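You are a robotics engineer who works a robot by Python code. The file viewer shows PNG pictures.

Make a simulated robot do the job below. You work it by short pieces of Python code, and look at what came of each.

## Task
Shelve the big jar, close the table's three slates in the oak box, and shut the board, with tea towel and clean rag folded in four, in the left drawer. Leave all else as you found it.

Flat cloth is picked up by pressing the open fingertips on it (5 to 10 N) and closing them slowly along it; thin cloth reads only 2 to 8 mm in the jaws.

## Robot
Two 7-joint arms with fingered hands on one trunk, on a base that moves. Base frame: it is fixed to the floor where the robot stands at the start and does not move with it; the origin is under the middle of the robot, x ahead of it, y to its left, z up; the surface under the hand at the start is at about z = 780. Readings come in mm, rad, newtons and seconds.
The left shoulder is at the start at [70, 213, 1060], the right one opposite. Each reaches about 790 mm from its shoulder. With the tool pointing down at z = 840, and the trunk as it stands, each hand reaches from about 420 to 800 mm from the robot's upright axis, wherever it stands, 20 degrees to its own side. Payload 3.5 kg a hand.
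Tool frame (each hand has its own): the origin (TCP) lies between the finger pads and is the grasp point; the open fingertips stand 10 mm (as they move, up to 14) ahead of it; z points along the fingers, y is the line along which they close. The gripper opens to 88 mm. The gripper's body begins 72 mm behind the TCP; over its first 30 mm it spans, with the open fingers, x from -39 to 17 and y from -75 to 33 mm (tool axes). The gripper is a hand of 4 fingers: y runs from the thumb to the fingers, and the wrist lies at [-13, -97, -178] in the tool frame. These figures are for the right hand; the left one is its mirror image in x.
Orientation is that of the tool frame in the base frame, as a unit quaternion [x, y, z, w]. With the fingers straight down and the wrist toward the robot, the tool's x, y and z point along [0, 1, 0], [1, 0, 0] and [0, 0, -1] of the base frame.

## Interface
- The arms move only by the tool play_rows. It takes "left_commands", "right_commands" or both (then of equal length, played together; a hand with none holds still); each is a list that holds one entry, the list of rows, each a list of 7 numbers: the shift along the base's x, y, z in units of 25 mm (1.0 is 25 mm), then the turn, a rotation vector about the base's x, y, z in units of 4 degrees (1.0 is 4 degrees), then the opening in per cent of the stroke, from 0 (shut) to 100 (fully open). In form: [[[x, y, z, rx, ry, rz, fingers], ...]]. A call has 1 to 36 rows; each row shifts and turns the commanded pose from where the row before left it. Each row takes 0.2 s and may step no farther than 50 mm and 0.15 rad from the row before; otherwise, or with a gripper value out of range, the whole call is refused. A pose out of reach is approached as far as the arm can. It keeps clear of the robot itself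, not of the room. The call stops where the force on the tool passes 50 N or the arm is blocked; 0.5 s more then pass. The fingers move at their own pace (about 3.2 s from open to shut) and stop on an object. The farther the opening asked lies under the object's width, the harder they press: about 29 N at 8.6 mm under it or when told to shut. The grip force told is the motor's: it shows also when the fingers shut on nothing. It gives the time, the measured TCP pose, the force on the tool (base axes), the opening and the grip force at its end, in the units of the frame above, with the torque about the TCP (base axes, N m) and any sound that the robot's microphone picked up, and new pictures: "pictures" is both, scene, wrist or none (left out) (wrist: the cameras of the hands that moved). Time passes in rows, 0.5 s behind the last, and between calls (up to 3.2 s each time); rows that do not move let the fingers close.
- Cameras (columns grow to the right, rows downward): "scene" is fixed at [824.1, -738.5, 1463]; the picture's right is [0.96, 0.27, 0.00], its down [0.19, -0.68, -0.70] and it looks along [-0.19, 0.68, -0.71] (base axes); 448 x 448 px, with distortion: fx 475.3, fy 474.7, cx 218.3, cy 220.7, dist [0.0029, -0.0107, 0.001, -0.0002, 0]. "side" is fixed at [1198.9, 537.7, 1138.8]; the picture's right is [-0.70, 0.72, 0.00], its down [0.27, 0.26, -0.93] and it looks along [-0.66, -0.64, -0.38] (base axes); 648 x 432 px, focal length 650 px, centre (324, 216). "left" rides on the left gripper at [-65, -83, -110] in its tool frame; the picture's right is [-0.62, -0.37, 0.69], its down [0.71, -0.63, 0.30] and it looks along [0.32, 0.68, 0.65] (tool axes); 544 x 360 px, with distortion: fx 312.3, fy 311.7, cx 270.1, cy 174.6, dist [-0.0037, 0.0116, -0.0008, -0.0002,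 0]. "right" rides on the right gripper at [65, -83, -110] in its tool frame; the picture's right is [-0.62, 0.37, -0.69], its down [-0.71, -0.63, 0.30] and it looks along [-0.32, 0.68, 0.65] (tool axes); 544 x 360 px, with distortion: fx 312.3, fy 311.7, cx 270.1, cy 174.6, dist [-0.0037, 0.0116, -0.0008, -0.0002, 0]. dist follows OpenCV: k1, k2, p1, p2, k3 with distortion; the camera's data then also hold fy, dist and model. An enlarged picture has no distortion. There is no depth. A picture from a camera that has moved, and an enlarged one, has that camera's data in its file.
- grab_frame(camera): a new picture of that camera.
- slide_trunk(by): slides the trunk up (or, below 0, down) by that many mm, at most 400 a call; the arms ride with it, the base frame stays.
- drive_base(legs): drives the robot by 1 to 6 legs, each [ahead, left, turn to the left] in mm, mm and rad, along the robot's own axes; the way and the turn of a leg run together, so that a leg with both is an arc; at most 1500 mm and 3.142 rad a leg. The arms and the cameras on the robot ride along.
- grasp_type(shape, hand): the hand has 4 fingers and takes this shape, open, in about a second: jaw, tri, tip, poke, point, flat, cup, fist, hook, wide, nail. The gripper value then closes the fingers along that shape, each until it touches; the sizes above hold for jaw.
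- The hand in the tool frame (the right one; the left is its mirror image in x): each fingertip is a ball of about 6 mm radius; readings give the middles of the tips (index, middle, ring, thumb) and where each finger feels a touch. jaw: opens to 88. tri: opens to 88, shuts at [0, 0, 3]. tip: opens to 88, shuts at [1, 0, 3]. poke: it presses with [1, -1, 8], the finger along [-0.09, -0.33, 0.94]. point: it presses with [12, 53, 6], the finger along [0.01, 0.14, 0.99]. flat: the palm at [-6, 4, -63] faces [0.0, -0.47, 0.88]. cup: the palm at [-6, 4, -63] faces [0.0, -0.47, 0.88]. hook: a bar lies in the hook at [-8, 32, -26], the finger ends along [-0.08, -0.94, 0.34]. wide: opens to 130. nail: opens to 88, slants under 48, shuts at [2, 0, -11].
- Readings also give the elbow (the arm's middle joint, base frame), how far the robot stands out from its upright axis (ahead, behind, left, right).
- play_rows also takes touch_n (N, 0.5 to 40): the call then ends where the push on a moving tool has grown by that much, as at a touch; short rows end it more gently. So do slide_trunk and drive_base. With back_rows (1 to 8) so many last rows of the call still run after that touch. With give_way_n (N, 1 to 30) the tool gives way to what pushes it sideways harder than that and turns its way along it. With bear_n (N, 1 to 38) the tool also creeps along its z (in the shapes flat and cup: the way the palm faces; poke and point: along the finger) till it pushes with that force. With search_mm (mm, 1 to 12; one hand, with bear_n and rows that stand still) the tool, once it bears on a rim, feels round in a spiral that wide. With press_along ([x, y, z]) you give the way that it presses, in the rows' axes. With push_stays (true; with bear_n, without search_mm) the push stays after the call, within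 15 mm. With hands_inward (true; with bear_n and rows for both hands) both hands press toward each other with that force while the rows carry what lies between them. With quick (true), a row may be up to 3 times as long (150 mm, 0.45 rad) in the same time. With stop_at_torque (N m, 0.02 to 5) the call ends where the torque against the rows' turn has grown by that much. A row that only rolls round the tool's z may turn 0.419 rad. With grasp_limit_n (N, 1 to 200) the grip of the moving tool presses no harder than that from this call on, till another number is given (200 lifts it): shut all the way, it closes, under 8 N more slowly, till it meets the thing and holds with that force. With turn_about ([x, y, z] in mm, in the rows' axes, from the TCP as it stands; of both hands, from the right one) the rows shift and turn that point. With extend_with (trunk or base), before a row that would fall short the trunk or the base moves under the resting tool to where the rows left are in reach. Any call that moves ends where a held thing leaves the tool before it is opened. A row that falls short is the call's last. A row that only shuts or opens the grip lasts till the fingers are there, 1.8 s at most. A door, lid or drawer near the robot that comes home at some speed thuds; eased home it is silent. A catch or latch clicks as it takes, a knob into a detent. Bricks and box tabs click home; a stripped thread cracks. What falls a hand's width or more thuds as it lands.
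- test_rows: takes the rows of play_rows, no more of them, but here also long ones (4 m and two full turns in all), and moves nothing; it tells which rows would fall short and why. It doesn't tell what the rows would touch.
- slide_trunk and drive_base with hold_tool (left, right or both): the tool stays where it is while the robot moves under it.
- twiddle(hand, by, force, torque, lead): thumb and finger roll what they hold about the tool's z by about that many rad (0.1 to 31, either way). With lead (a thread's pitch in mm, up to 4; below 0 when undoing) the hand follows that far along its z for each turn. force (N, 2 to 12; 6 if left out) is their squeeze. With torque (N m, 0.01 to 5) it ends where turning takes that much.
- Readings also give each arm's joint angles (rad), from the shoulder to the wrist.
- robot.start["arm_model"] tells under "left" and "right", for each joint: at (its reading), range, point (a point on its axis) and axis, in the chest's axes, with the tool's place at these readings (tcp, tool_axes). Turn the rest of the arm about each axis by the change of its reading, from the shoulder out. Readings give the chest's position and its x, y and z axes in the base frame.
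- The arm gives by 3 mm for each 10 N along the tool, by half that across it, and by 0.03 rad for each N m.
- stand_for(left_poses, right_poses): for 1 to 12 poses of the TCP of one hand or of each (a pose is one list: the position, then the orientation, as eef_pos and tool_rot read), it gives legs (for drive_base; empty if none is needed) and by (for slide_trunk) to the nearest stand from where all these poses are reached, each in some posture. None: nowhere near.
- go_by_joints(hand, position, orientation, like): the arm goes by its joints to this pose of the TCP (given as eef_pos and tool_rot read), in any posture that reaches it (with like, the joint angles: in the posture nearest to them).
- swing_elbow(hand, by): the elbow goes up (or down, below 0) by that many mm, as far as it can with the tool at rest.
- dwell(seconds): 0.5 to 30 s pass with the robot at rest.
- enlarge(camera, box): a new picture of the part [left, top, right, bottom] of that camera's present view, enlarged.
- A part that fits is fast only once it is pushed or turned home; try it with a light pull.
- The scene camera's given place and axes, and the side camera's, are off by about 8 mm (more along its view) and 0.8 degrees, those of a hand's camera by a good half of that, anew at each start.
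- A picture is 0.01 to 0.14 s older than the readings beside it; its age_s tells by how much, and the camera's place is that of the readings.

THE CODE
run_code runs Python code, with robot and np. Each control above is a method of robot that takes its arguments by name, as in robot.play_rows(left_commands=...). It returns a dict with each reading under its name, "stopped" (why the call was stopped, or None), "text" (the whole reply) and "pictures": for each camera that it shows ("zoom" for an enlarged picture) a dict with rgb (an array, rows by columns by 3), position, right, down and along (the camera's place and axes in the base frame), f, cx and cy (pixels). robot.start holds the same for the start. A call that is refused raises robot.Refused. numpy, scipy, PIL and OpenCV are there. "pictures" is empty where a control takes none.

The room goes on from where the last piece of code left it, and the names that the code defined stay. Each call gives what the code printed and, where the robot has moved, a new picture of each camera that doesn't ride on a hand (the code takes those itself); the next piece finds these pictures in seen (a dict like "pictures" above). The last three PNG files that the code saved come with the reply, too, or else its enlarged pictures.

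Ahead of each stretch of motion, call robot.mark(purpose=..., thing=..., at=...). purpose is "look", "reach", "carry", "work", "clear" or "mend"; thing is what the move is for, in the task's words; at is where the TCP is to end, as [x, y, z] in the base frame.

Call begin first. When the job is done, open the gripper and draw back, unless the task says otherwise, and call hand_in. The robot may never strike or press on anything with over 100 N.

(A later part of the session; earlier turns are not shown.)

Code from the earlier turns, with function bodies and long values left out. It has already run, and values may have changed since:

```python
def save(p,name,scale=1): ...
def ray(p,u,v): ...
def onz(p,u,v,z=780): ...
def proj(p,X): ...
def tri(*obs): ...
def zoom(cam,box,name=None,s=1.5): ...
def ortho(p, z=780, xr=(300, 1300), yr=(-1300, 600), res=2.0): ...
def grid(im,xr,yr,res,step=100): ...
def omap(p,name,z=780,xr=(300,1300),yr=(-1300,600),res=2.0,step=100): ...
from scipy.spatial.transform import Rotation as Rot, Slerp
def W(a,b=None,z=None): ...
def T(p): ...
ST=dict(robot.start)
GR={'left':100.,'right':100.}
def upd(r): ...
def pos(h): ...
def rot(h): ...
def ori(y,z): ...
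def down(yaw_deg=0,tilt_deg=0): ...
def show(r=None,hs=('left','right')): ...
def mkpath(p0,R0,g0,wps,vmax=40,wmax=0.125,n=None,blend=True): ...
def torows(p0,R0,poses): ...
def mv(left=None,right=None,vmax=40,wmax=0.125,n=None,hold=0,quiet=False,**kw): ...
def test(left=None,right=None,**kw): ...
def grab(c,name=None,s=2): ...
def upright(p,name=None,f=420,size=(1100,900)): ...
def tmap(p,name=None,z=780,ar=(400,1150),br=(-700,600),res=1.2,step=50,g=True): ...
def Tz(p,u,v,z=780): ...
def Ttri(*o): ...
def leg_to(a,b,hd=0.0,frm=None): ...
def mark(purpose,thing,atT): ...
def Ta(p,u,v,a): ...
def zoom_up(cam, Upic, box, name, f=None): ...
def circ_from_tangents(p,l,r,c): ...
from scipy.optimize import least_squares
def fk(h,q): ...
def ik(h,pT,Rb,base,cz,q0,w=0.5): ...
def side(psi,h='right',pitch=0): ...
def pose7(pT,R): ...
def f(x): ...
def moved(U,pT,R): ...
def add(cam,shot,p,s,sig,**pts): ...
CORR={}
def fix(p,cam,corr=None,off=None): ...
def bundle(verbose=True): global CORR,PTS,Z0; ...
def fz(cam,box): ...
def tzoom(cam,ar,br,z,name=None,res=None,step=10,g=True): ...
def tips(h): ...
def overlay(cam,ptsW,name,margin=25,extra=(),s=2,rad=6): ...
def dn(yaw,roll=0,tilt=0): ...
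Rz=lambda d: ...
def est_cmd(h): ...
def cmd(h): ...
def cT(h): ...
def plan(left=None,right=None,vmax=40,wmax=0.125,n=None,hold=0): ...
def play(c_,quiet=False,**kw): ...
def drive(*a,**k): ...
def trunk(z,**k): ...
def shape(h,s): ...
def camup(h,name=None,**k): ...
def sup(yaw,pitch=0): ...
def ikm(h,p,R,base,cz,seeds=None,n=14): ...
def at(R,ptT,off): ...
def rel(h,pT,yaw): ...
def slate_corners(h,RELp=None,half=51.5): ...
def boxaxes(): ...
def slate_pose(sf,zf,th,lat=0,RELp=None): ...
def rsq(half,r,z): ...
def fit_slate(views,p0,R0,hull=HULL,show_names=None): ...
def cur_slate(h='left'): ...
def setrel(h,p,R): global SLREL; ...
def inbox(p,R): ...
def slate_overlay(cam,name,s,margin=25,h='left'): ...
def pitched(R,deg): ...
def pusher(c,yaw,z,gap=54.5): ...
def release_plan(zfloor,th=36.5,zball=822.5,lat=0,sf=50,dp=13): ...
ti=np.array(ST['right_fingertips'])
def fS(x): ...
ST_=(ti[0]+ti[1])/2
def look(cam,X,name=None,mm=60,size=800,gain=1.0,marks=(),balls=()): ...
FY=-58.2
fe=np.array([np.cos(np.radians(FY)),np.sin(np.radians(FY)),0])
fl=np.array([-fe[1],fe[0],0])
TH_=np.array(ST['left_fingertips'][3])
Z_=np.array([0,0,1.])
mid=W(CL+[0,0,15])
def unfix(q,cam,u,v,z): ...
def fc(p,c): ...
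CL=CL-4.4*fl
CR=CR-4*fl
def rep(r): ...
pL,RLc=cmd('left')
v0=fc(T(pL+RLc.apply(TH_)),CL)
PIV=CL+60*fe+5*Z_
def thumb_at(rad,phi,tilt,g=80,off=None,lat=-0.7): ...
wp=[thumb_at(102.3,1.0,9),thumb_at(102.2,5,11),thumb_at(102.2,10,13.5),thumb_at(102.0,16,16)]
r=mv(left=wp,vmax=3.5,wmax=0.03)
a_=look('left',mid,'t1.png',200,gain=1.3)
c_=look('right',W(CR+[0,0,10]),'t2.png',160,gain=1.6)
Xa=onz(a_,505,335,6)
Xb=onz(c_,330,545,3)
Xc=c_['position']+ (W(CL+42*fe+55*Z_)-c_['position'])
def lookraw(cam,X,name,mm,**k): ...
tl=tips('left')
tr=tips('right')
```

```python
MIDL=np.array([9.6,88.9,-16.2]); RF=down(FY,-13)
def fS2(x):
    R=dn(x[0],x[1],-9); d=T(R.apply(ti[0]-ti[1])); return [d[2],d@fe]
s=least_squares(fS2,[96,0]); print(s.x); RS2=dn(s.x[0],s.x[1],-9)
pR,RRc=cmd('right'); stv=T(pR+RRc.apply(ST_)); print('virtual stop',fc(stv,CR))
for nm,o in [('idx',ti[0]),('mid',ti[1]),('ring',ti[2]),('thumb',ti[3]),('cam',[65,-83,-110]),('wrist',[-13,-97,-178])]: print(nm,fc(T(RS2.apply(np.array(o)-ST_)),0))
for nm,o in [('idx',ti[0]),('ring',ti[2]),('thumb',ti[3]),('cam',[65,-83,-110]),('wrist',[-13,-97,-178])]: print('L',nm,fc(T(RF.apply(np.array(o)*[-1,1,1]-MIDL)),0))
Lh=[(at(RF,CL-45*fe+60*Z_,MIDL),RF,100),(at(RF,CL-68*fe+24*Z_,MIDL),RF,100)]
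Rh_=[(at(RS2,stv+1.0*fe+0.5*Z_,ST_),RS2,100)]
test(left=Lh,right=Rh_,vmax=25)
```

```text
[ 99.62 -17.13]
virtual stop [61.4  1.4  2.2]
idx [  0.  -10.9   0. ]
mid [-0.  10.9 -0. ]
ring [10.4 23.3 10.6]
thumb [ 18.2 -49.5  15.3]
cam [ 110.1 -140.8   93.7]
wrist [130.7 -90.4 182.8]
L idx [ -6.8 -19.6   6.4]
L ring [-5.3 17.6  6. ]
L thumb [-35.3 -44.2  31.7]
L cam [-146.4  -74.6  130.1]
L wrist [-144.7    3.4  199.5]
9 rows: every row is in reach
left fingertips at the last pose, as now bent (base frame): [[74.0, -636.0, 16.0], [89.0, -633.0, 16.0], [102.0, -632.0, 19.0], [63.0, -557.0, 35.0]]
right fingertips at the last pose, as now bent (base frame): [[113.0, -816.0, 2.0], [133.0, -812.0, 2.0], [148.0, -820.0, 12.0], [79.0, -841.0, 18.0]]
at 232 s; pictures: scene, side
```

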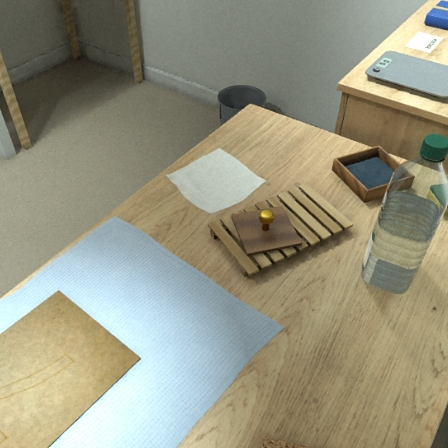

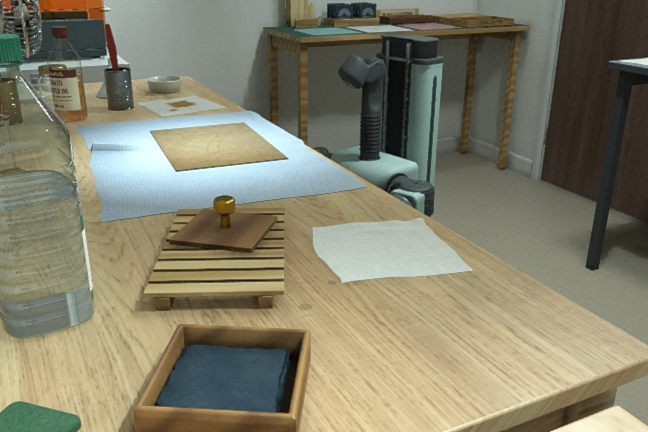

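```python
mark('mend','fallen slate',T(at(RF,CL-66*fe+8*Z_,MIDL)))
shape('left','flat')
r=mv(left=Lh,right=Rh_,vmax=25); rep(r)
r=mv(left=[(at(RF,CL-66*fe+14*Z_,MIDL),RF,100),(at(RF,CL-65*fe+0*Z_,MIDL),RF,100)],vmax=2.5,touch_n=2); rep(r)
a_=look('left',mid,'t1.png',200,gain=1.3); c_=look('right',W(CR+[0,0,10]),'t2.png',160,gain=1.6)
```

```text
left T [ 362.4 -666.7   46. ] y [ 0.5  -0.82  0.27] z [ 0.14 -0.23 -0.96] F [-0.2  0.2  0.1] w 80.6 g 0.1 elb [ 199. -434.  441.] q [ 1.53  0.18  0.38  1.48 -0.54  0.03 -1.5 ]
t 232.8 base T [ -77. -774.] hd 0.271 chest z 480.0
left joints allow a turn about the tool's z of: [2.094, -2.793] | right joints allow a turn about the tool's z of: [1.571, -1.92]
left T [ 272.4 -535.8   27.9] y [ 0.51 -0.83 -0.22] z [-0.12  0.19 -0.98] F [ 0.   0.  -0.1] w 80.6 g 0.1 elb [ 198. -428.  508.] q [ 1.76  0.18  0.16  1.76 -0.22  0.06 -1.44]
right T [ 415.9 -806.5   -1.1] y [-0.17  0.97 -0.15] z [ 0.32 -0.09 -0.94] F [-0.9 -0.1  3. ] w 0.0 g 0.1 elb [  284. -1088.   361.] q [ 1.05  0.77  1.43  1.54  0.49  0.13 -2.6 ]
t 235.9 base T [ -76. -774.] hd 0.271 chest z 480.3
left [[-74.1, -19.5, 30.1], [-66.5, -1.1, 24.2], [-71.8, 16.3, 29.4], [-100.4, -44.7, 55.6]] F [ 0.   0.  -0.1] touch None tips [-34.4, 48.7, -39.5]
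right [[62.3, -9.4, 3.5], [61.5, 12.1, 3.6], [72.6, 24.7, 14.2], [80.7, -48.0, 18.5]] F [-0.4 -0.8  3. ] touch [[12.6, 81.6, -16.0], [-8.6, 90.1, -11.1], None, None] tips 
STOPPED: stopped in row 11 (left hand): the force on the tool changed by as much as was asked; the commanded pose now lies on the row's line, as far along as the tool got
left joints allow a turn about the tool's z of: [2.094, -2.618] | stopped in row 11 (left hand): the force on the tool changed by as much as was asked; the commanded pose now lies on the row's line, as far along as the tool got
left T [ 273.8 -538.7    9.1] y [ 0.51 -0.83 -0.22] z [-0.11  0.19 -0.98] F [-0.3  0.3  0.7] w 80.6 g 0.1 elb [ 200. -430.  489.] q [ 1.7   0.17  0.17  1.7  -0.24  0.06 -1.45]
t 238.5 base T [ -77. -774.] hd 0.271 chest z 480.2
left [[-70.9, -19.9, 11.6], [-63.3, -1.4, 5.7], [-68.6, 16.0, 10.9], [-97.3, -45.0, 37.0]] F [-0.4 -0.1  0.7] touch [None, [8.7, 89.8, -11.7], None, None] tips [-34.4, 48.7, -39.5]
right [[61.2, -9.0, 2.0], [59.8, 10.9, 5.0], [72.7, 24.3, 13.7], [80.8, -48.5, 18.0]] F [ 0.3 -0.5  1.2] touch [[11.3, 81.7, -16.9], None, None, None] tips
at 239 s; pictures: scene, side, t1.png, t2.png
```

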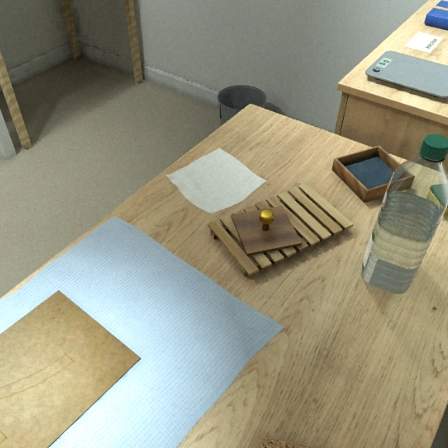

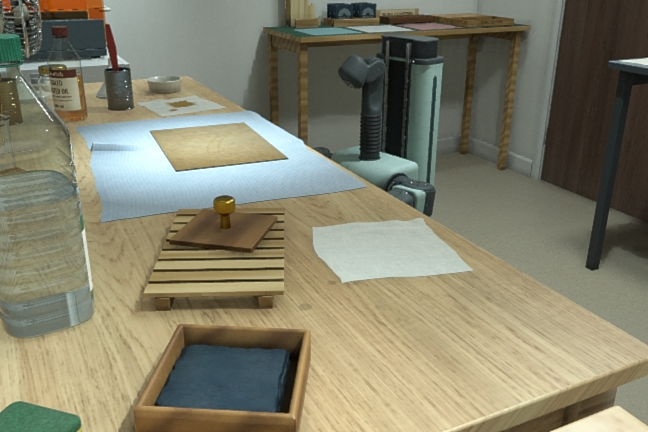

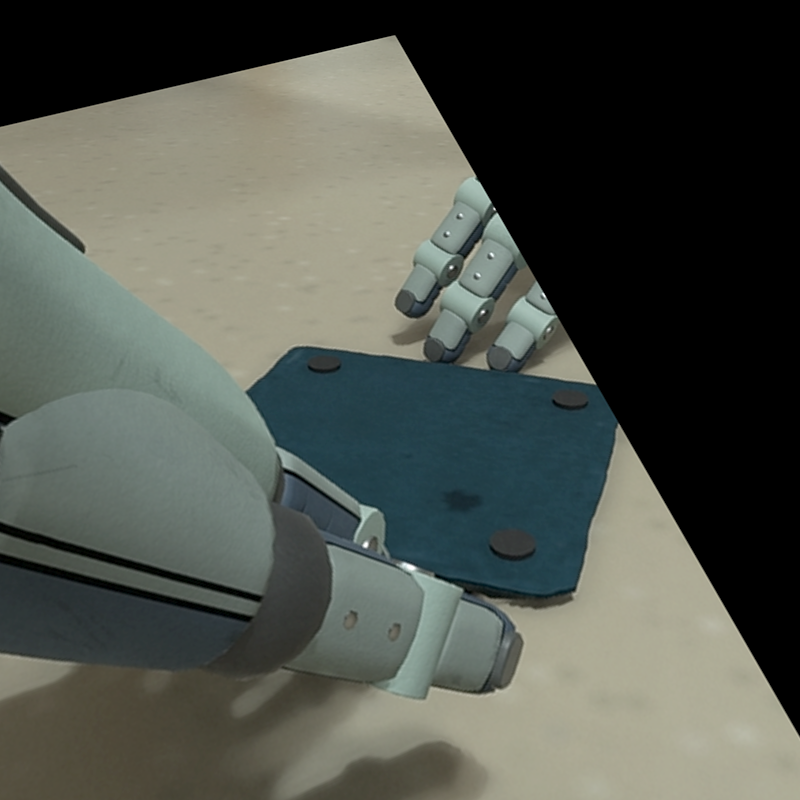

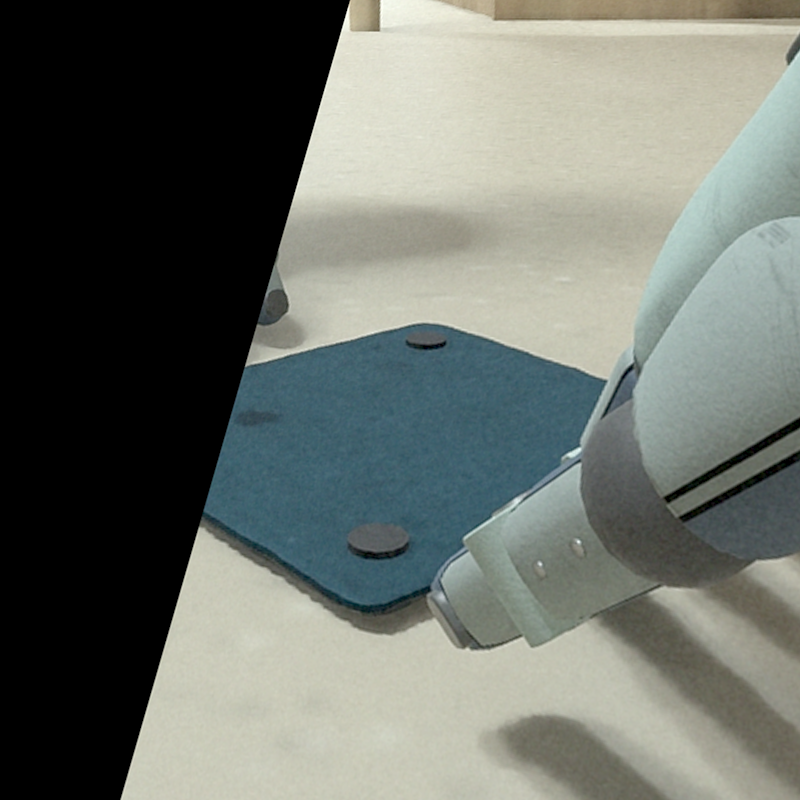

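```python
print(ST['right_fingertips'],ST['left_fingertips'])
pL,RLc=cmd('left'); pR,RRc=cmd('right'); print(fc(T(pR+RRc.apply(ST_)),CR),fc(T(pL+RLc.apply(MIDL)),CL))
r=mv(left=[(pL+W(2*fe-0.5*Z_),RLc,100),(pL+W(20*fe-0.5*Z_),RLc,100)],right=[(pR+W(-2*Z_),RRc,100)],vmax=2,touch_n=5.5)
rep(r); print(ST['right_fingertips'],ST['left_fingertips'])
a_=look('left',mid,'t1.png',200,gain=1.3); c_=look('right',W(CR+[0,0,10]),'t2.png',160,gain=1.6)
```

```text
[[9.9, 82.4, -20.1], [-8.5, 90.6, -18.8], [-27.2, 82.4, -20.9], [34.6, 47.4, -39.2]] [[-9.2, 80.0, -20.4], [9.3, 88.6, -16.3], [26.7, 82.3, -20.2], [-34.4, 48.7, -39.5]]
[62.4  1.4  2.7] [-63.1  -1.1   5.6]
left joints allow a turn about the tool's z of: [2.269, -2.269] | right joints allow a turn about the tool's z of: [1.571, -1.92]
left T [ 283.9 -554.1    9.2] y [ 0.51 -0.83 -0.21] z [-0.11  0.18 -0.98] F [-3.1  3.5  3.6] w 80.6 g 0.1 elb [ 204. -441.  487.] q [ 1.69  0.13  0.2   1.67 -0.21  0.06 -1.41]
right T [ 415.7 -806.1   -2.4] y [-0.17  0.97 -0.15] z [ 0.32 -0.09 -0.94] F [ 0.4 -1.9  3.1] w 80.6 g 0.0 elb [  283. -1088.   361.] q [ 1.04  0.77  1.43  1.53  0.48  0.12 -2.61]
t 241.4 base T [ -77. -774.] hd 0.271 chest z 480.3
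left [[-52.5, -19.4, 12.0], [-45.8, -0.9, 5.0], [-50.2, 16.5, 11.3], [-79.1, -44.5, 37.4]] F [-4.7 -0.8  3.6] touch [None, [9.7, 89.6, -11.9], None, None] tips [-34.4, 48.7, -39.5]
right [[62.1, -9.2, 2.9], [61.7, 12.2, 2.2], [72.2, 24.6, 13.4], [80.4, -48.1, 17.6]] F [ 1.8 -0.7  3.1] touch [[10.9, 82.4, -16.6], [-7.0, 92.3, -14.7], None, None] tips 
[[9.6, 80.7, -21.0], [-9.4, 89.1, -15.6], [-27.2, 82.4, -20.9], [34.6, 47.4, -39.2]] [[-9.2, 80.0, -20.4], [9.3, 88.0, -15.0], [26.7, 82.3, -20.2], [-34.4, 48.7, -39.5]]
at 241 s; pictures: scene, side, t1.png, t2.png
```

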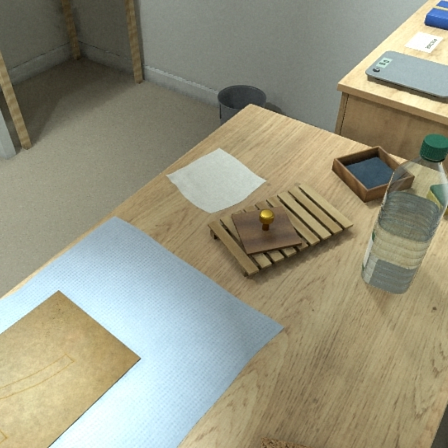

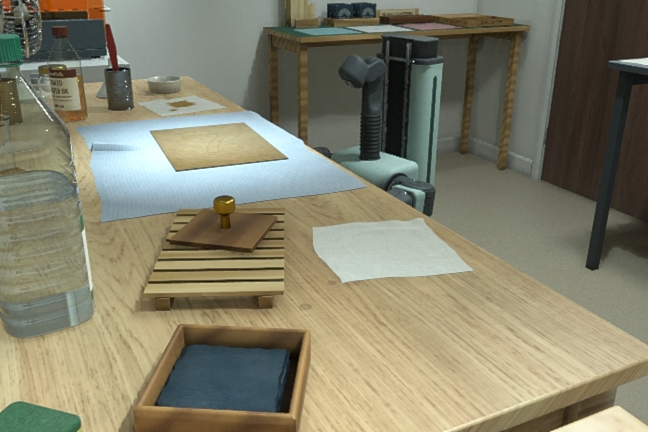

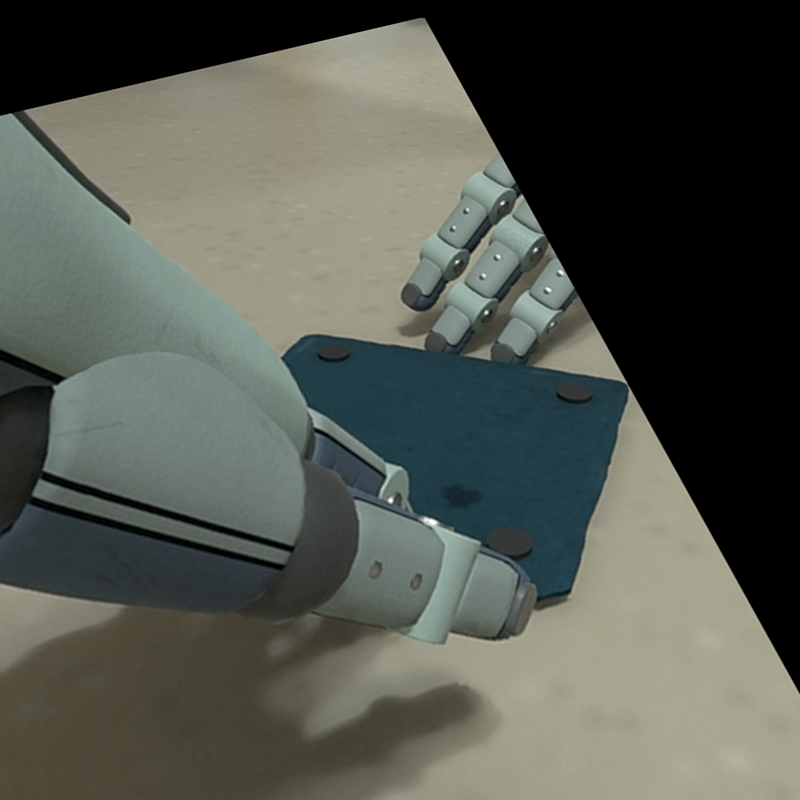

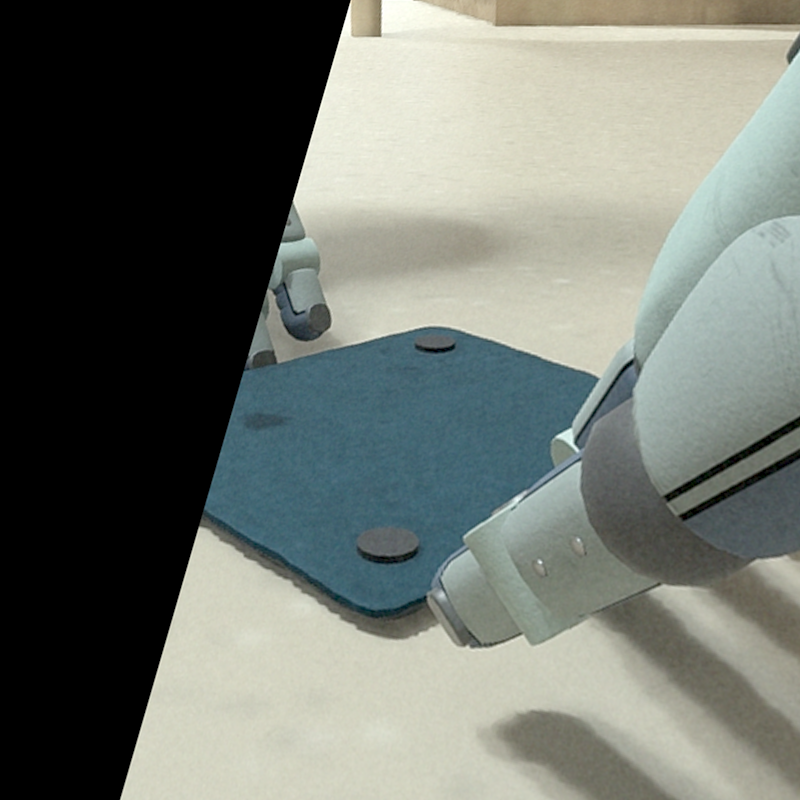

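```python
PIV=CL+58*fe+3*Z_
def nail_at(rad,phi,tilt,lat=-1):
    R=down(FY,tilt); a=np.radians(phi)
    return (at(R,PIV+lat*fl+rad*(-fe*np.cos(a)+Z_*np.sin(a)),MIDL),R,100)
wp=[nail_at(98.8,1.4,-13),nail_at(98.4,4,-12),nail_at(98.3,10,-10)]
mark('mend','fallen slate',T(wp[-1][0]))
r=mv(left=wp,vmax=2.5,wmax=0.03)
rep(r); print(ST['right_fingertips'],ST['left_fingertips'])
a_=look('left',mid,'t1.png',200,gain=1.3); c_=look('right',W(CR+[0,0,10]),'t2.png',160,gain=1.6)
```

```text
left joints allow a turn about the tool's z of: [2.094, -2.618]
left T [ 284.4 -556.3   18.6] y [ 0.52 -0.83 -0.19] z [-0.1   0.16 -0.98] F [-3.3  5.5  0. ] w 80.6 g 0.0 elb [ 202. -436.  493.] q [ 1.71  0.15  0.2   1.7  -0.24  0.07 -1.42]
t 243.3 base T [ -76. -774.] hd 0.271 chest z 480.3
left [[-50.4, -19.5, 23.7], [-42.4, -1.2, 19.7], [-48.3, 16.4, 23.1], [-77.4, -44.9, 48.4]] F [-6.4  0.1  0. ] touch [None, [11.9, 94.6, -17.9], None, None] tips [-34.4, 48.7, -39.5]
right [[64.9, -8.8, 2.7], [64.5, 12.4, 2.4], [74.1, 25.2, 14.1], [82.1, -47.6, 18.0]] F [ 4.9 -1.2  4.6] touch [[12.4, 82.9, -18.0], [-6.2, 91.5, -13.6], None, None] tips 
[[9.7, 79.8, -20.1], [-9.2, 88.1, -15.1], [-27.2, 82.4, -20.9], [34.6, 47.4, -39.2]] [[-9.2, 80.0, -20.4], [9.1, 88.7, -17.9], [26.7, 82.3, -20.2], [-34.4, 48.7, -39.5]]
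at 243 s; pictures: scene, side, t1.png, t2.png
```

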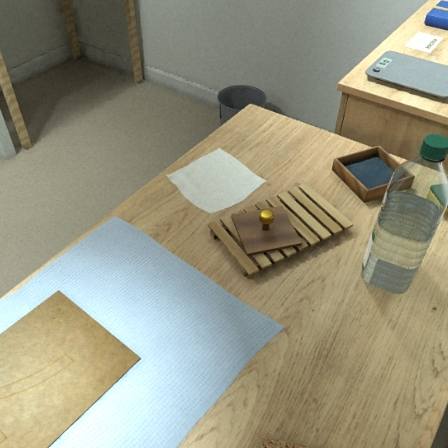

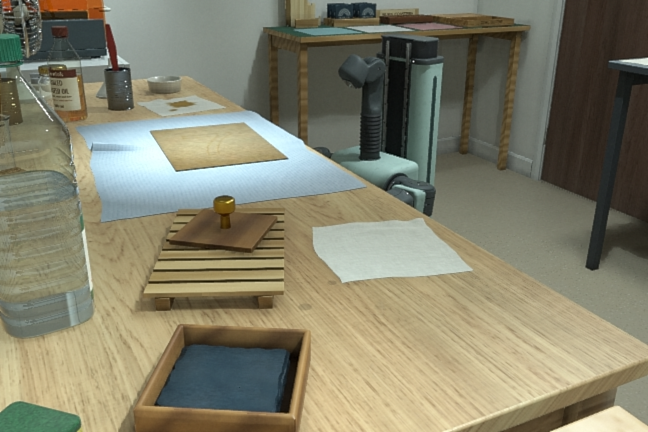

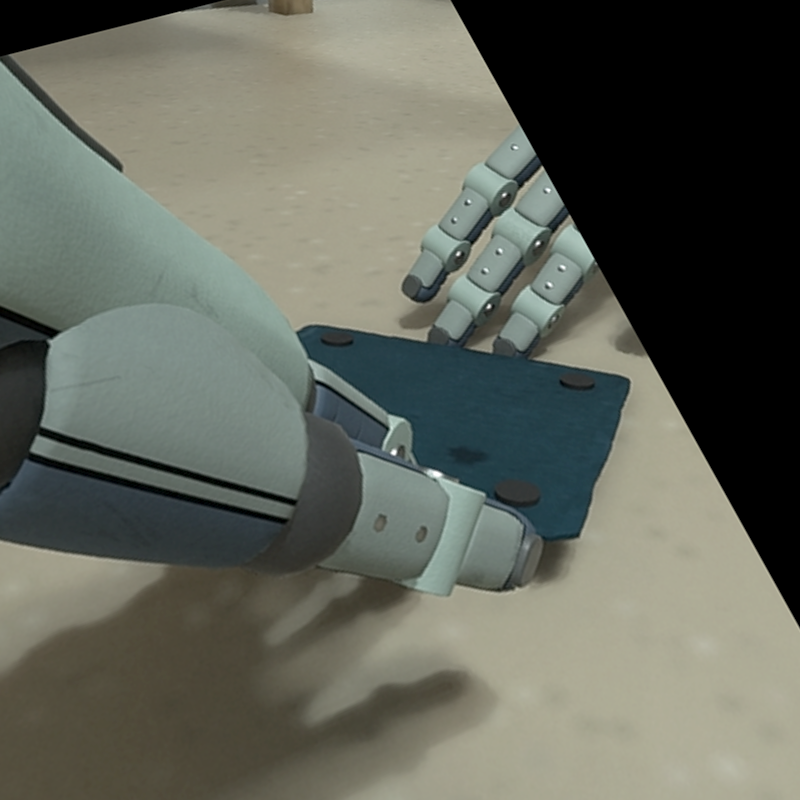

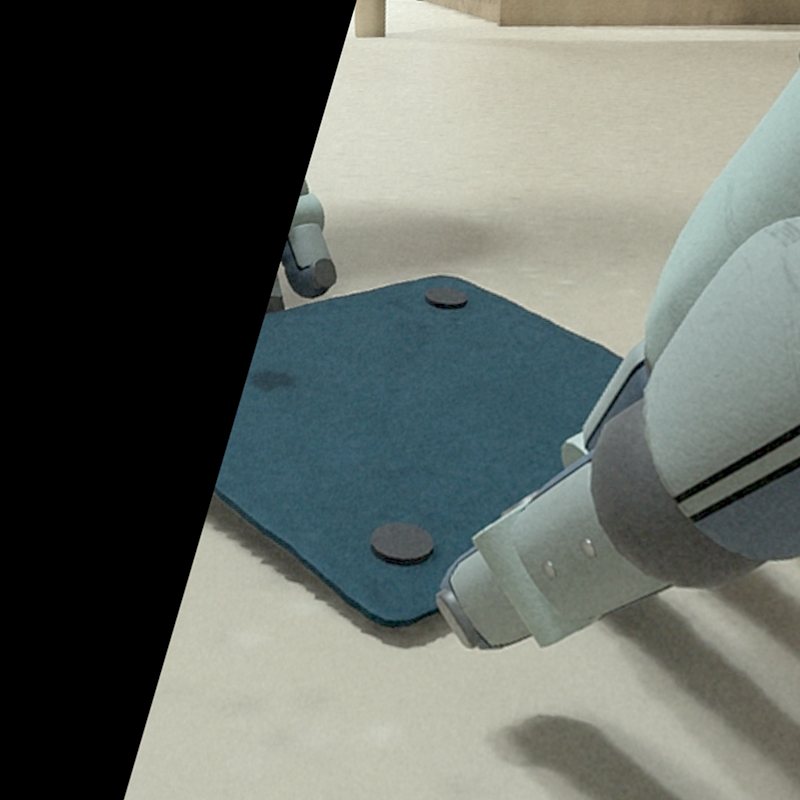

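```python
PIV=CL+66*fe+1.5*Z_
wp=[nail_at(106.2,18,-6),nail_at(106,26,-2),nail_at(105.6,34,2),nail_at(105.1,42,6),nail_at(104.4,50,10)]
mark('mend','fallen slate',T(wp[-1][0]))
r=mv(left=wp,vmax=7,wmax=0.05)
rep(r); print(ST['right_fingertips'],ST['left_fingertips'])
t_=fc(T(tips('left')[1]),PIV); print('actual r,psi',np.hypot(t_[0],t_[2]),np.degrees(np.arctan2(t_[2],-t_[0])))
a_=look('left',W(CL+20*fe+45*Z_),'t1.png',200,gain=1.3); c_=look('right',W(CR+20*fe+45*Z_),'t2.png',180,gain=1.6)
```

```text
left joints allow a turn about the tool's z of: [2.269, -1.396]
left T [ 309.1 -595.6   49.7] y [ 0.52 -0.84  0.16] z [ 0.09 -0.14 -0.99] F [-0.3  0.6 -0.2] w 80.6 g 0.1 elb [ 183. -397.  475.] q [ 1.65  0.3   0.24  1.7  -0.55  0.04 -1.6 ]
t 245.8 base T [ -77. -774.] hd 0.271 chest z 480.3
left [[-10.8, -19.5, 83.0], [-1.9, -1.1, 82.0], [-8.6, 16.4, 83.2], [-44.7, -44.8, 96.6]] F [-0.7  0.  -0.2] touch [None, [13.4, 95.8, -17.6], None, None] tips [-34.4, 48.7, -39.5]
right [[60.4, -8.8, 4.4], [60.8, 12.8, 3.6], [71.8, 25.0, 13.4], [79.9, -47.8, 17.6]] F [ 1.  -0.   2.3] touch [[12.8, 84.3, -19.4], [-6.9, 93.3, -14.1], None, None] tips 
[[9.5, 81.7, -22.7], [-9.8, 89.4, -17.0], [-27.2, 82.4, -20.9], [34.6, 47.4, -39.2]] [[-9.2, 80.0, -20.4], [9.1, 88.7, -17.9], [26.7, 82.3, -20.2], [-34.4, 48.7, -39.5]]
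actual r,psi 105.31220252183505 49.85309638699237
at 246 s; pictures: scene, side, t1.png, t2.png
```

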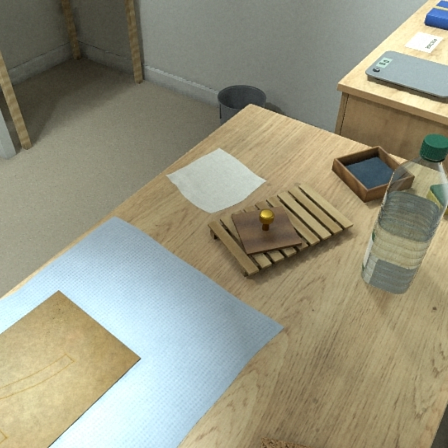

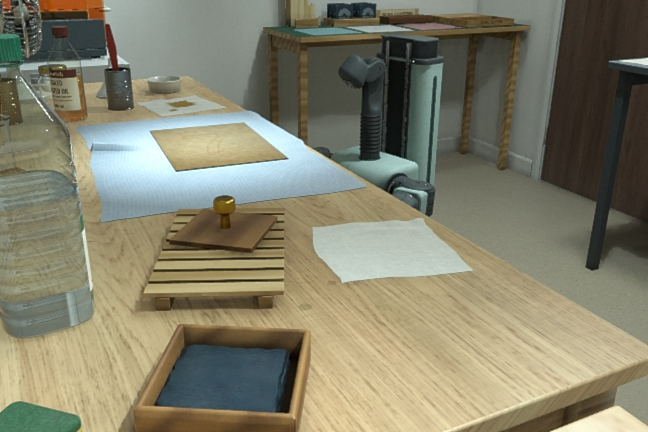

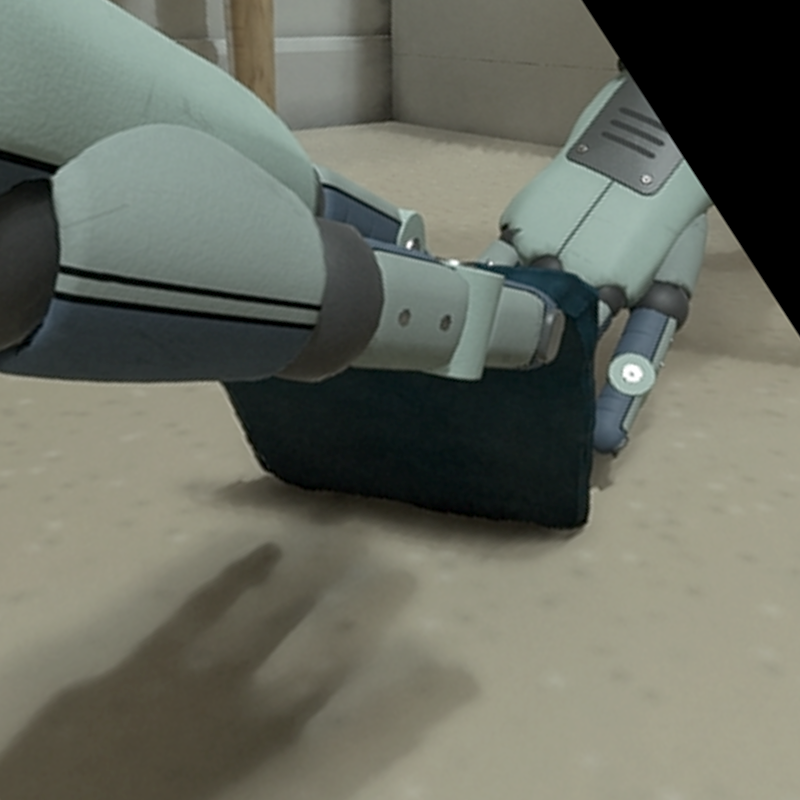

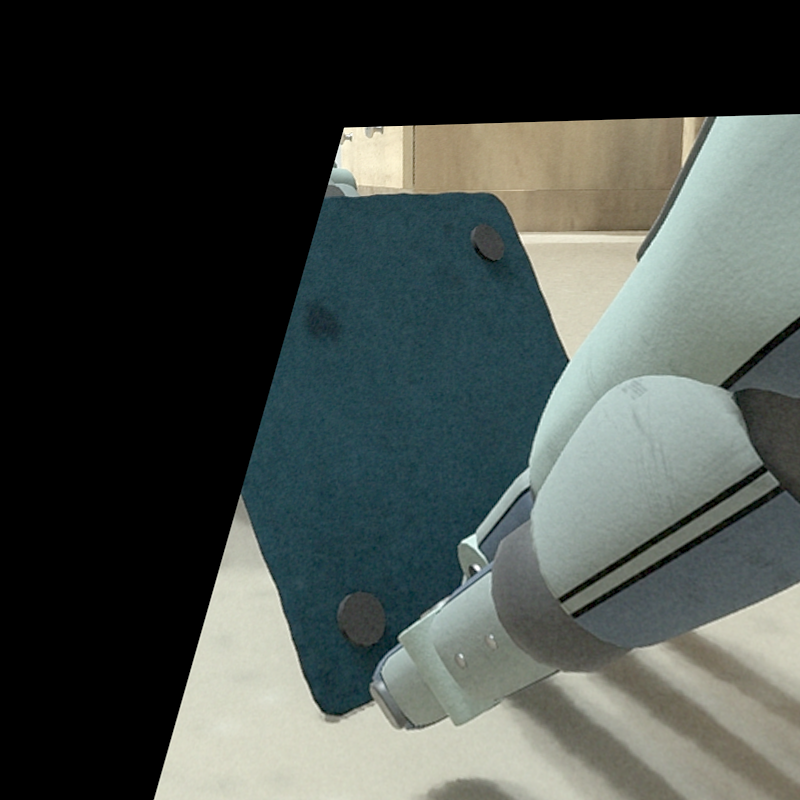

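```python
wp=[nail_at(98,54,10),nail_at(90,62,10),nail_at(85,73,10)]
mark('mend','fallen slate',T(wp[-1][0]))
r=mv(left=wp,vmax=7,wmax=0.05,touch_n=8)
rep(r)
t_=fc(T(tips('left')[1]),PIV); print('actual r,psi',np.hypot(t_[0],t_[2]),np.degrees(np.arctan2(t_[2],-t_[0])))
a_=look('left',W(CL+50*fe+45*Z_),'t1.png',200,gain=1.3); c_=look('right',W(CR+50*fe+45*Z_),'t2.png',180,gain=1.6)
```

```text
left joints allow a turn about the tool's z of: [2.443, -3.316]
left T [ 331.3 -632.1   51. ] y [ 0.52 -0.84  0.17] z [ 0.09 -0.14 -0.99] F [-0.3  0.4  0.2] w 80.6 g 0.1 elb [ 196. -421.  472.] q [ 1.64  0.21  0.31  1.64 -0.49  0.08 -1.51]
t 248.3 base T [ -76. -774.] hd 0.271 chest z 480.3
left [[31.8, -19.9, 84.4], [42.0, -2.2, 81.6], [34.0, 16.0, 84.6], [-2.1, -45.2, 98.0]] F [-0.5  0.   0.2] touch None tips [-34.4, 48.7, -39.5]
right [[60.3, -9.1, 3.3], [60.4, 12.0, 3.0], [71.1, 24.8, 13.7], [79.4, -47.9, 17.8]] F [ 0.2 -0.5  3.9] touch [[10.6, 80.8, -15.8], [-8.2, 89.7, -12.4], None, None] tips 
actual r,psi 83.61823963705525 73.32044503654168
at 248 s; pictures: scene, side, t1.png, t2.png
```

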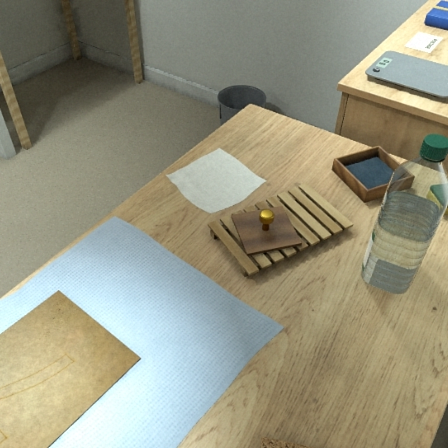

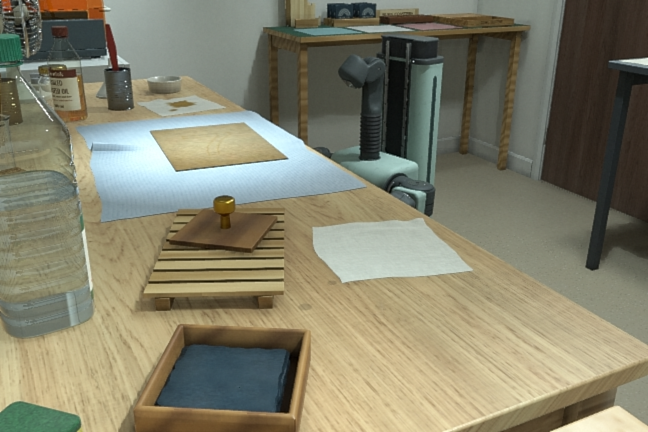

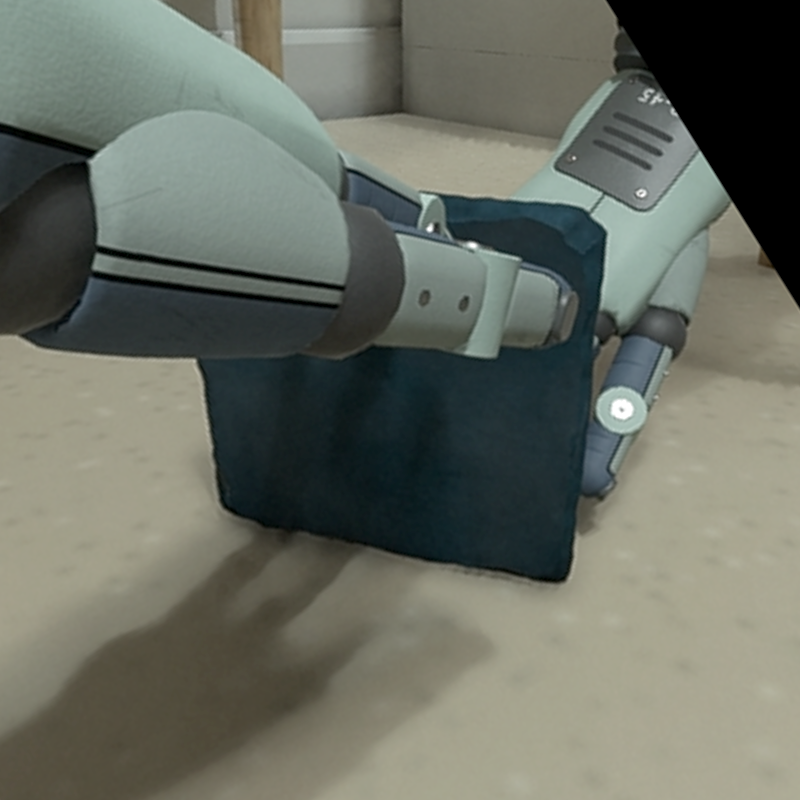

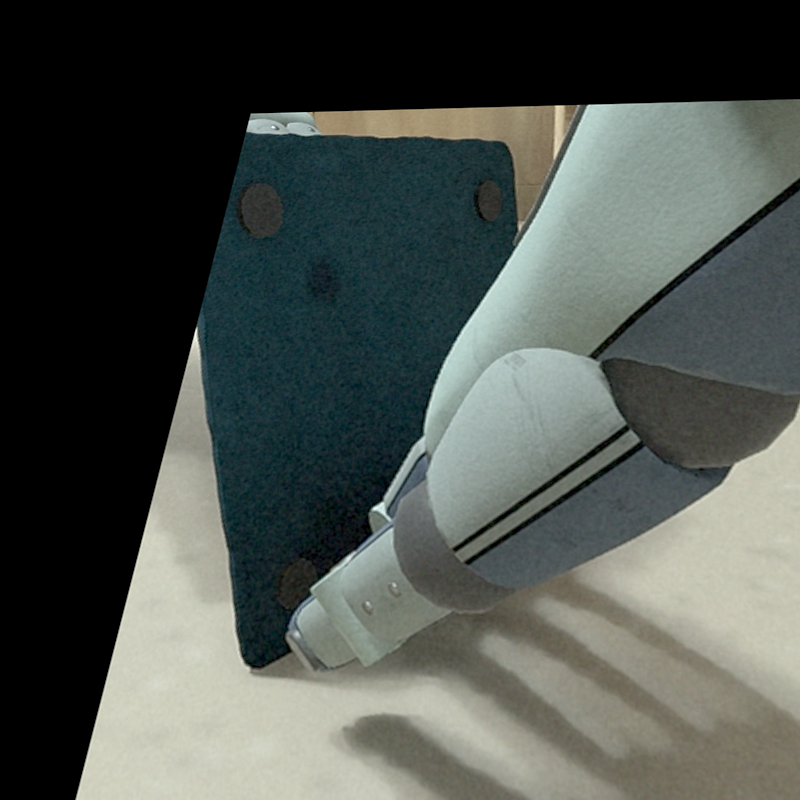

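```python
def standing(x):  # s of bottom edge (feet side), lateral, phi, yaw
    e_=Rot.from_euler('z',x[3],degrees=True).apply(fe); l_=np.cross(Z_,e_); a=np.radians(x[2])
    up=-e_*np.cos(a)+Z_*np.sin(a); nrm=e_*np.sin(a)+Z_*np.cos(a)
    return CR+x[0]*fe+x[1]*fl+x[4]*Z_,up,l_,nrm
def res(x,q,obs):
    o,up,l_,nrm=standing(x); r_=[]
    for (h,lat,n_),uv in obs: r_+=list(proj(q,W(o+h*up+lat*l_+n_*nrm))[0]-uv)
    return r_+[(x[4]+2.5)*2]
obs=[((88,-37,1.5),(262,210)),((88,37,1.5),(490,201)),((14,-37,1.5),(298,584)),((0,-48,0),(255,668))]
s=least_squares(res,[52,0,80,0,-2],args=(c_,obs)); print(s.x.round(1),np.round(s.fun,1))
print([fc(Tz(a_,u,v,1),CL) for u,v in[(565,581),(235,515)]])
```

```text
[51.6  2.1 85.5  1.4 -0.3] [ 0.2  1.7  0.2 -0.1 -1.7  0.1  1.3 -0.1  4.4]
[array([ 50.7, -44.7,   1. ]), array([48.6, 50.2,  1. ])]
at 248 s; pictures: none, as the robot has not moved
```

```python
def seq(*stages,**kw):
    "stages: dicts(left=wps,right=wps,n=..) joined into one call"
    cur={h:(cmd(h)[0],cmd(h)[1],GR[h]) for h in('left','right')}; hs=[h for h in cur if any(h in s for s in stages)]
    out={h:[] for h in hs}
    for s in stages:
        n=s.get('n') or max(len(mkpath(*cur[h],s[h],s.get('vmax',40),s.get('wmax',0.125))) for h in hs if h in s)
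        for h in hs:
            ps=mkpath(*cur[h],s[h],s.get('vmax',40),s.get('wmax',0.125),n) if h in s else [cur[h]]*n
            out[h]+=torows(cur[h][0],cur[h][1],ps); cur[h]=ps[-1]
    return {h+'_commands':[out[h]] for h in hs}
pL,RLc=cmd('left'); pR,RRc=cmd('right')
tgtR=at(RRc,CR+65.2*fe+1.5*fl+38*Z_,ST_)
c=seq(dict(right=[(pR+W(2*fe+8*Z_),RRc,100),(tgtR,RRc,100)],left=[(pL+W(3*fe),RLc,100)],n=5),dict(left=[(pL+W(18.5*fe),RLc,100)],n=5))
mark('mend','fallen slate',T(pL)+18*fe)
r=play(c); rep(r)
a_=look('left',W(CL+50*fe+45*Z_),'t1.png',200,gain=1.3); c_=look('right',W(CR+50*fe+45*Z_),'t2.png',180,gain=1.6)
```

```text
left joints allow a turn about the tool's z of: [2.443, -2.967] | right joints allow a turn about the tool's z of: [1.571, -1.92]
left T [ 341.4 -647.7   51.1] y [ 0.52 -0.84  0.17] z [ 0.09 -0.14 -0.99] F [-0.3  0.6  0.1] w 80.6 g 0.0 elb [ 201. -433.  470.] q [ 1.63  0.17  0.34  1.61 -0.46  0.08 -1.47]
right T [ 417.7 -808.8   33.7] y [-0.17  0.97 -0.15] z [ 0.32 -0.09 -0.94] F [ 0.1 -1.5  0.5] w 0.0 g 0.2 elb [  287. -1100.   382.] q [ 1.13  0.83  1.43  1.64  0.56  0.15 -2.54]
t 250.8 base T [ -76. -774.] hd 0.271 chest z 480.3
left [[50.4, -19.4, 84.5], [60.6, -1.7, 81.7], [52.6, 16.5, 84.7], [16.4, -44.7, 98.2]] F [-0.7  0.   0.1] touch [None, [13.2, 94.6, -14.1], None, None] tips [-34.4, 48.7, -39.5]
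right [[69.7, -8.7, 34.9], [65.4, 11.7, 38.3], [75.5, 25.0, 49.0], [83.6, -47.8, 53.3]] F [ 1.3 -0.7  0.5] touch [None, [-5.2, 95.1, -14.5], None, None] tips
at 251 s; pictures: scene, side, t1.png, t2.png
```

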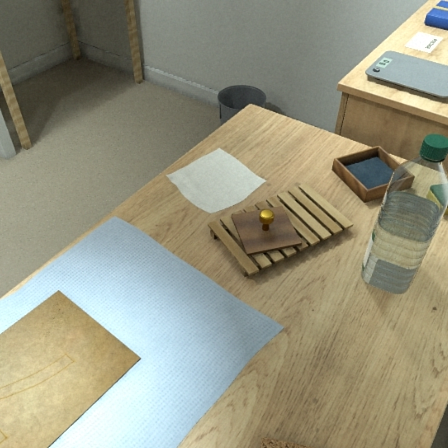

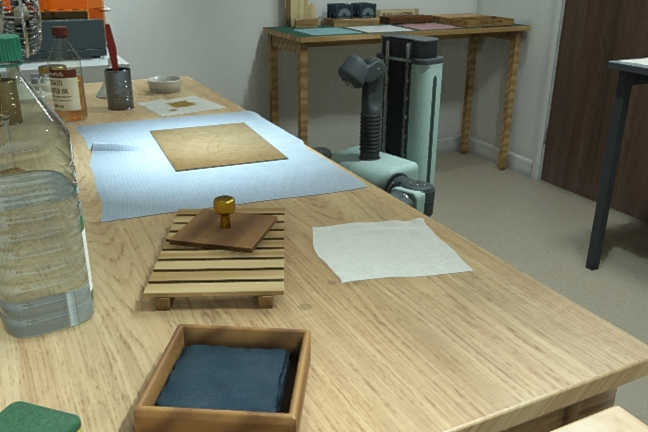

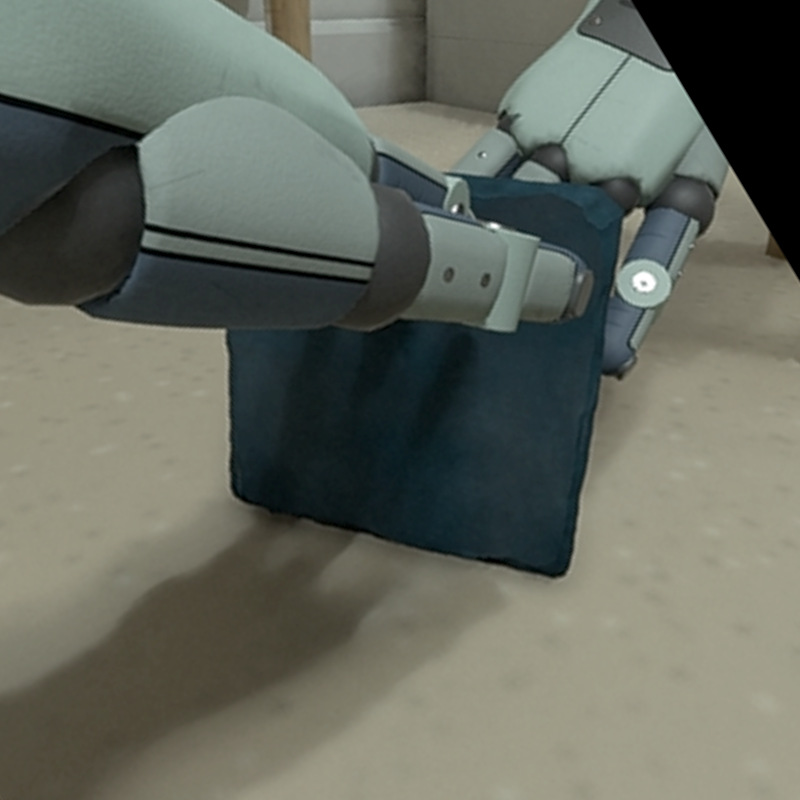

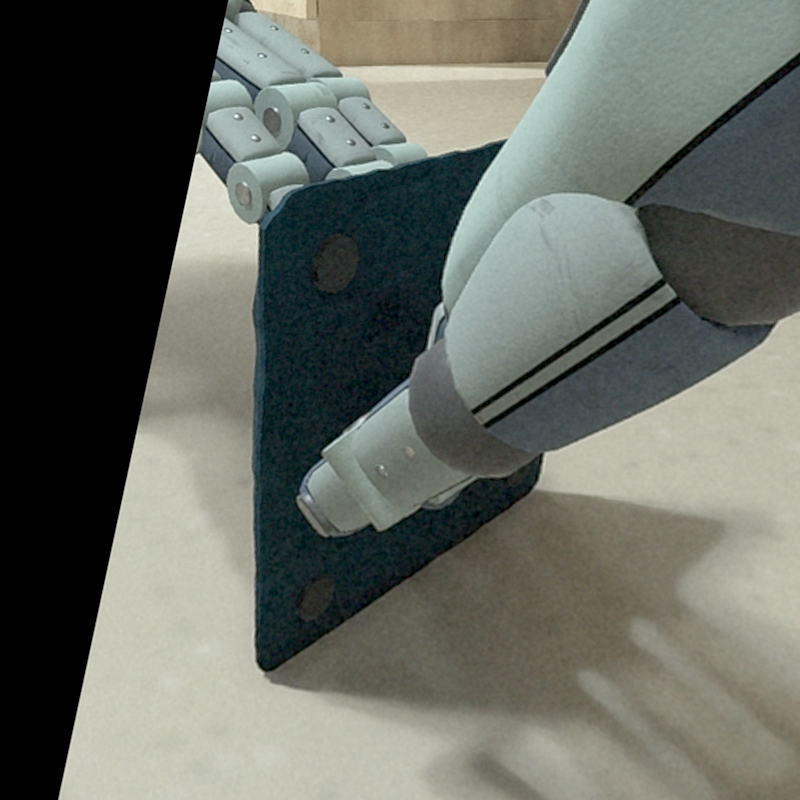

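```python
obs=[((88,-37,1.5),(337,263)),((14,-37,1.5),(318,598)),((14,37,1.5),(519,470)),((0,-48,0),(270,670))]
s=least_squares(res,[52,0,95,0,-2],args=(c_,obs)); print(s.x.round(1),np.round(s.fun,1))
print([fc(Tz(a_,u,v,1),CL) for u,v in[(560,577),(243,503)]])
# left view: right-hand edge of the slate, on the plane lat=-49
for u,v in[(571,560),(600,370),(620,215)]:
    o=T(a_['position']); d=T(onz(a_,u,v,-50))-o; k=(-48.5-(o-CL)@fl)/(d@fl); print(fc(o+k*d,CL))
```

```text
[53.6  3.  96.6  1.4 -0.6] [-0.8  2.1 -0.7 -0.3  0.  -0.4  1.6 -0.4  3.9]
[array([ 52.4, -43.7,   1. ]), array([50.3, 50.3,  1. ])]
[ 34.8 -48.5  20.6]
[ 44.9 -48.5  64. ]
[ 46.7 -48.5  97.1]
at 251 s; pictures: none, as the robot has not moved
```

```python
pL,RLc=cmd('left'); pR,RRc=cmd('right')
RP=down(FY+1.4,-9.5); PINCH=CL+74*fe+1.5*fl+86*Z_; upv=T(RP.apply([0,0,-1.]))
mark('mend','fallen slate',PINCH)
r=mv(left=[(pL+W(3*fe),RLc,100)],right=[(pR+W(1.5*fe-3*Z_),RRc,100)],n=2,quiet=True); rep(r)
shape('left','jaw')
wp=[(W(CL-15*fe+fl+112*Z_),down(FY,3),70),(W(CL+25*fe+fl+134*Z_),down(FY,-3),50),(W(PINCH+45*upv-6*fe),RP,36),(W(PINCH+32*upv),RP,33)]
r=mv(left=wp,vmax=18); rep(r)
a_=look('left',W(CL+65*fe+80*Z_),'t1.png',180,gain=1.3); c_=look('right',W(CR+62*fe+90*Z_),'t2.png',140,gain=1.6)
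```

```text
left [[53.5, -20.0, 84.4], [63.6, -2.3, 81.6], [55.6, 15.9, 84.6], [19.5, -45.3, 98.0]] F [-0.3 -0.   0. ] touch None tips [-34.4, 48.7, -39.5]
right [[70.3, -8.0, 32.4], [66.3, 12.0, 34.1], [76.7, 24.9, 46.3], [84.8, -47.9, 50.6]] F [ 0.6 -0.1  0.2] touch [None, [-5.9, 94.9, -15.6], None, None] tips 
left T [ 342.6 -650.6   51. ] y [ 0.52 -0.84  0.17] z [ 0.09 -0.14 -0.99] F [-0.3  0.2  0.2] w 81.3 g 0.0 elb [ 202. -435.  469.] q [ 1.62  0.17  0.34  1.61 -0.46  0.08 -1.47]
t 252.7 base T [ -76. -774.] hd 0.271 chest z 480.3
left joints allow a turn about the tool's z of: [1.047, -1.396]
left T [ 406.4 -729.8  116.9] y [ 0.54 -0.82 -0.17] z [-0.1   0.14 -0.99] F [0.1 0.  0. ] w 30.2 g 0.1 elb [ 221. -556.  533.] q [ 1.84 -0.23  0.5   1.35  0.04 -0.22 -0.97]
t 256.2 base T [ -76. -774.] hd 0.271 chest z 480.5
left [[98.4, -2.9, 110.5], [99.2, 11.7, 109.9], [99.0, 25.0, 113.0], [57.7, 0.8, 118.8]] F [0.  0.1 0. ] touch None tips [-0.2, -21.2, 1.7]
right [[71.5, -8.8, 31.7], [64.9, 11.9, 36.4], [76.4, 24.6, 45.9], [84.9, -47.9, 50.7]] F [0.9 0.1 0.1] touch [None, [-7.5, 64.8, -48.1], None, None] tips
at 256 s; pictures: scene, side, t1.png, t2.png
```

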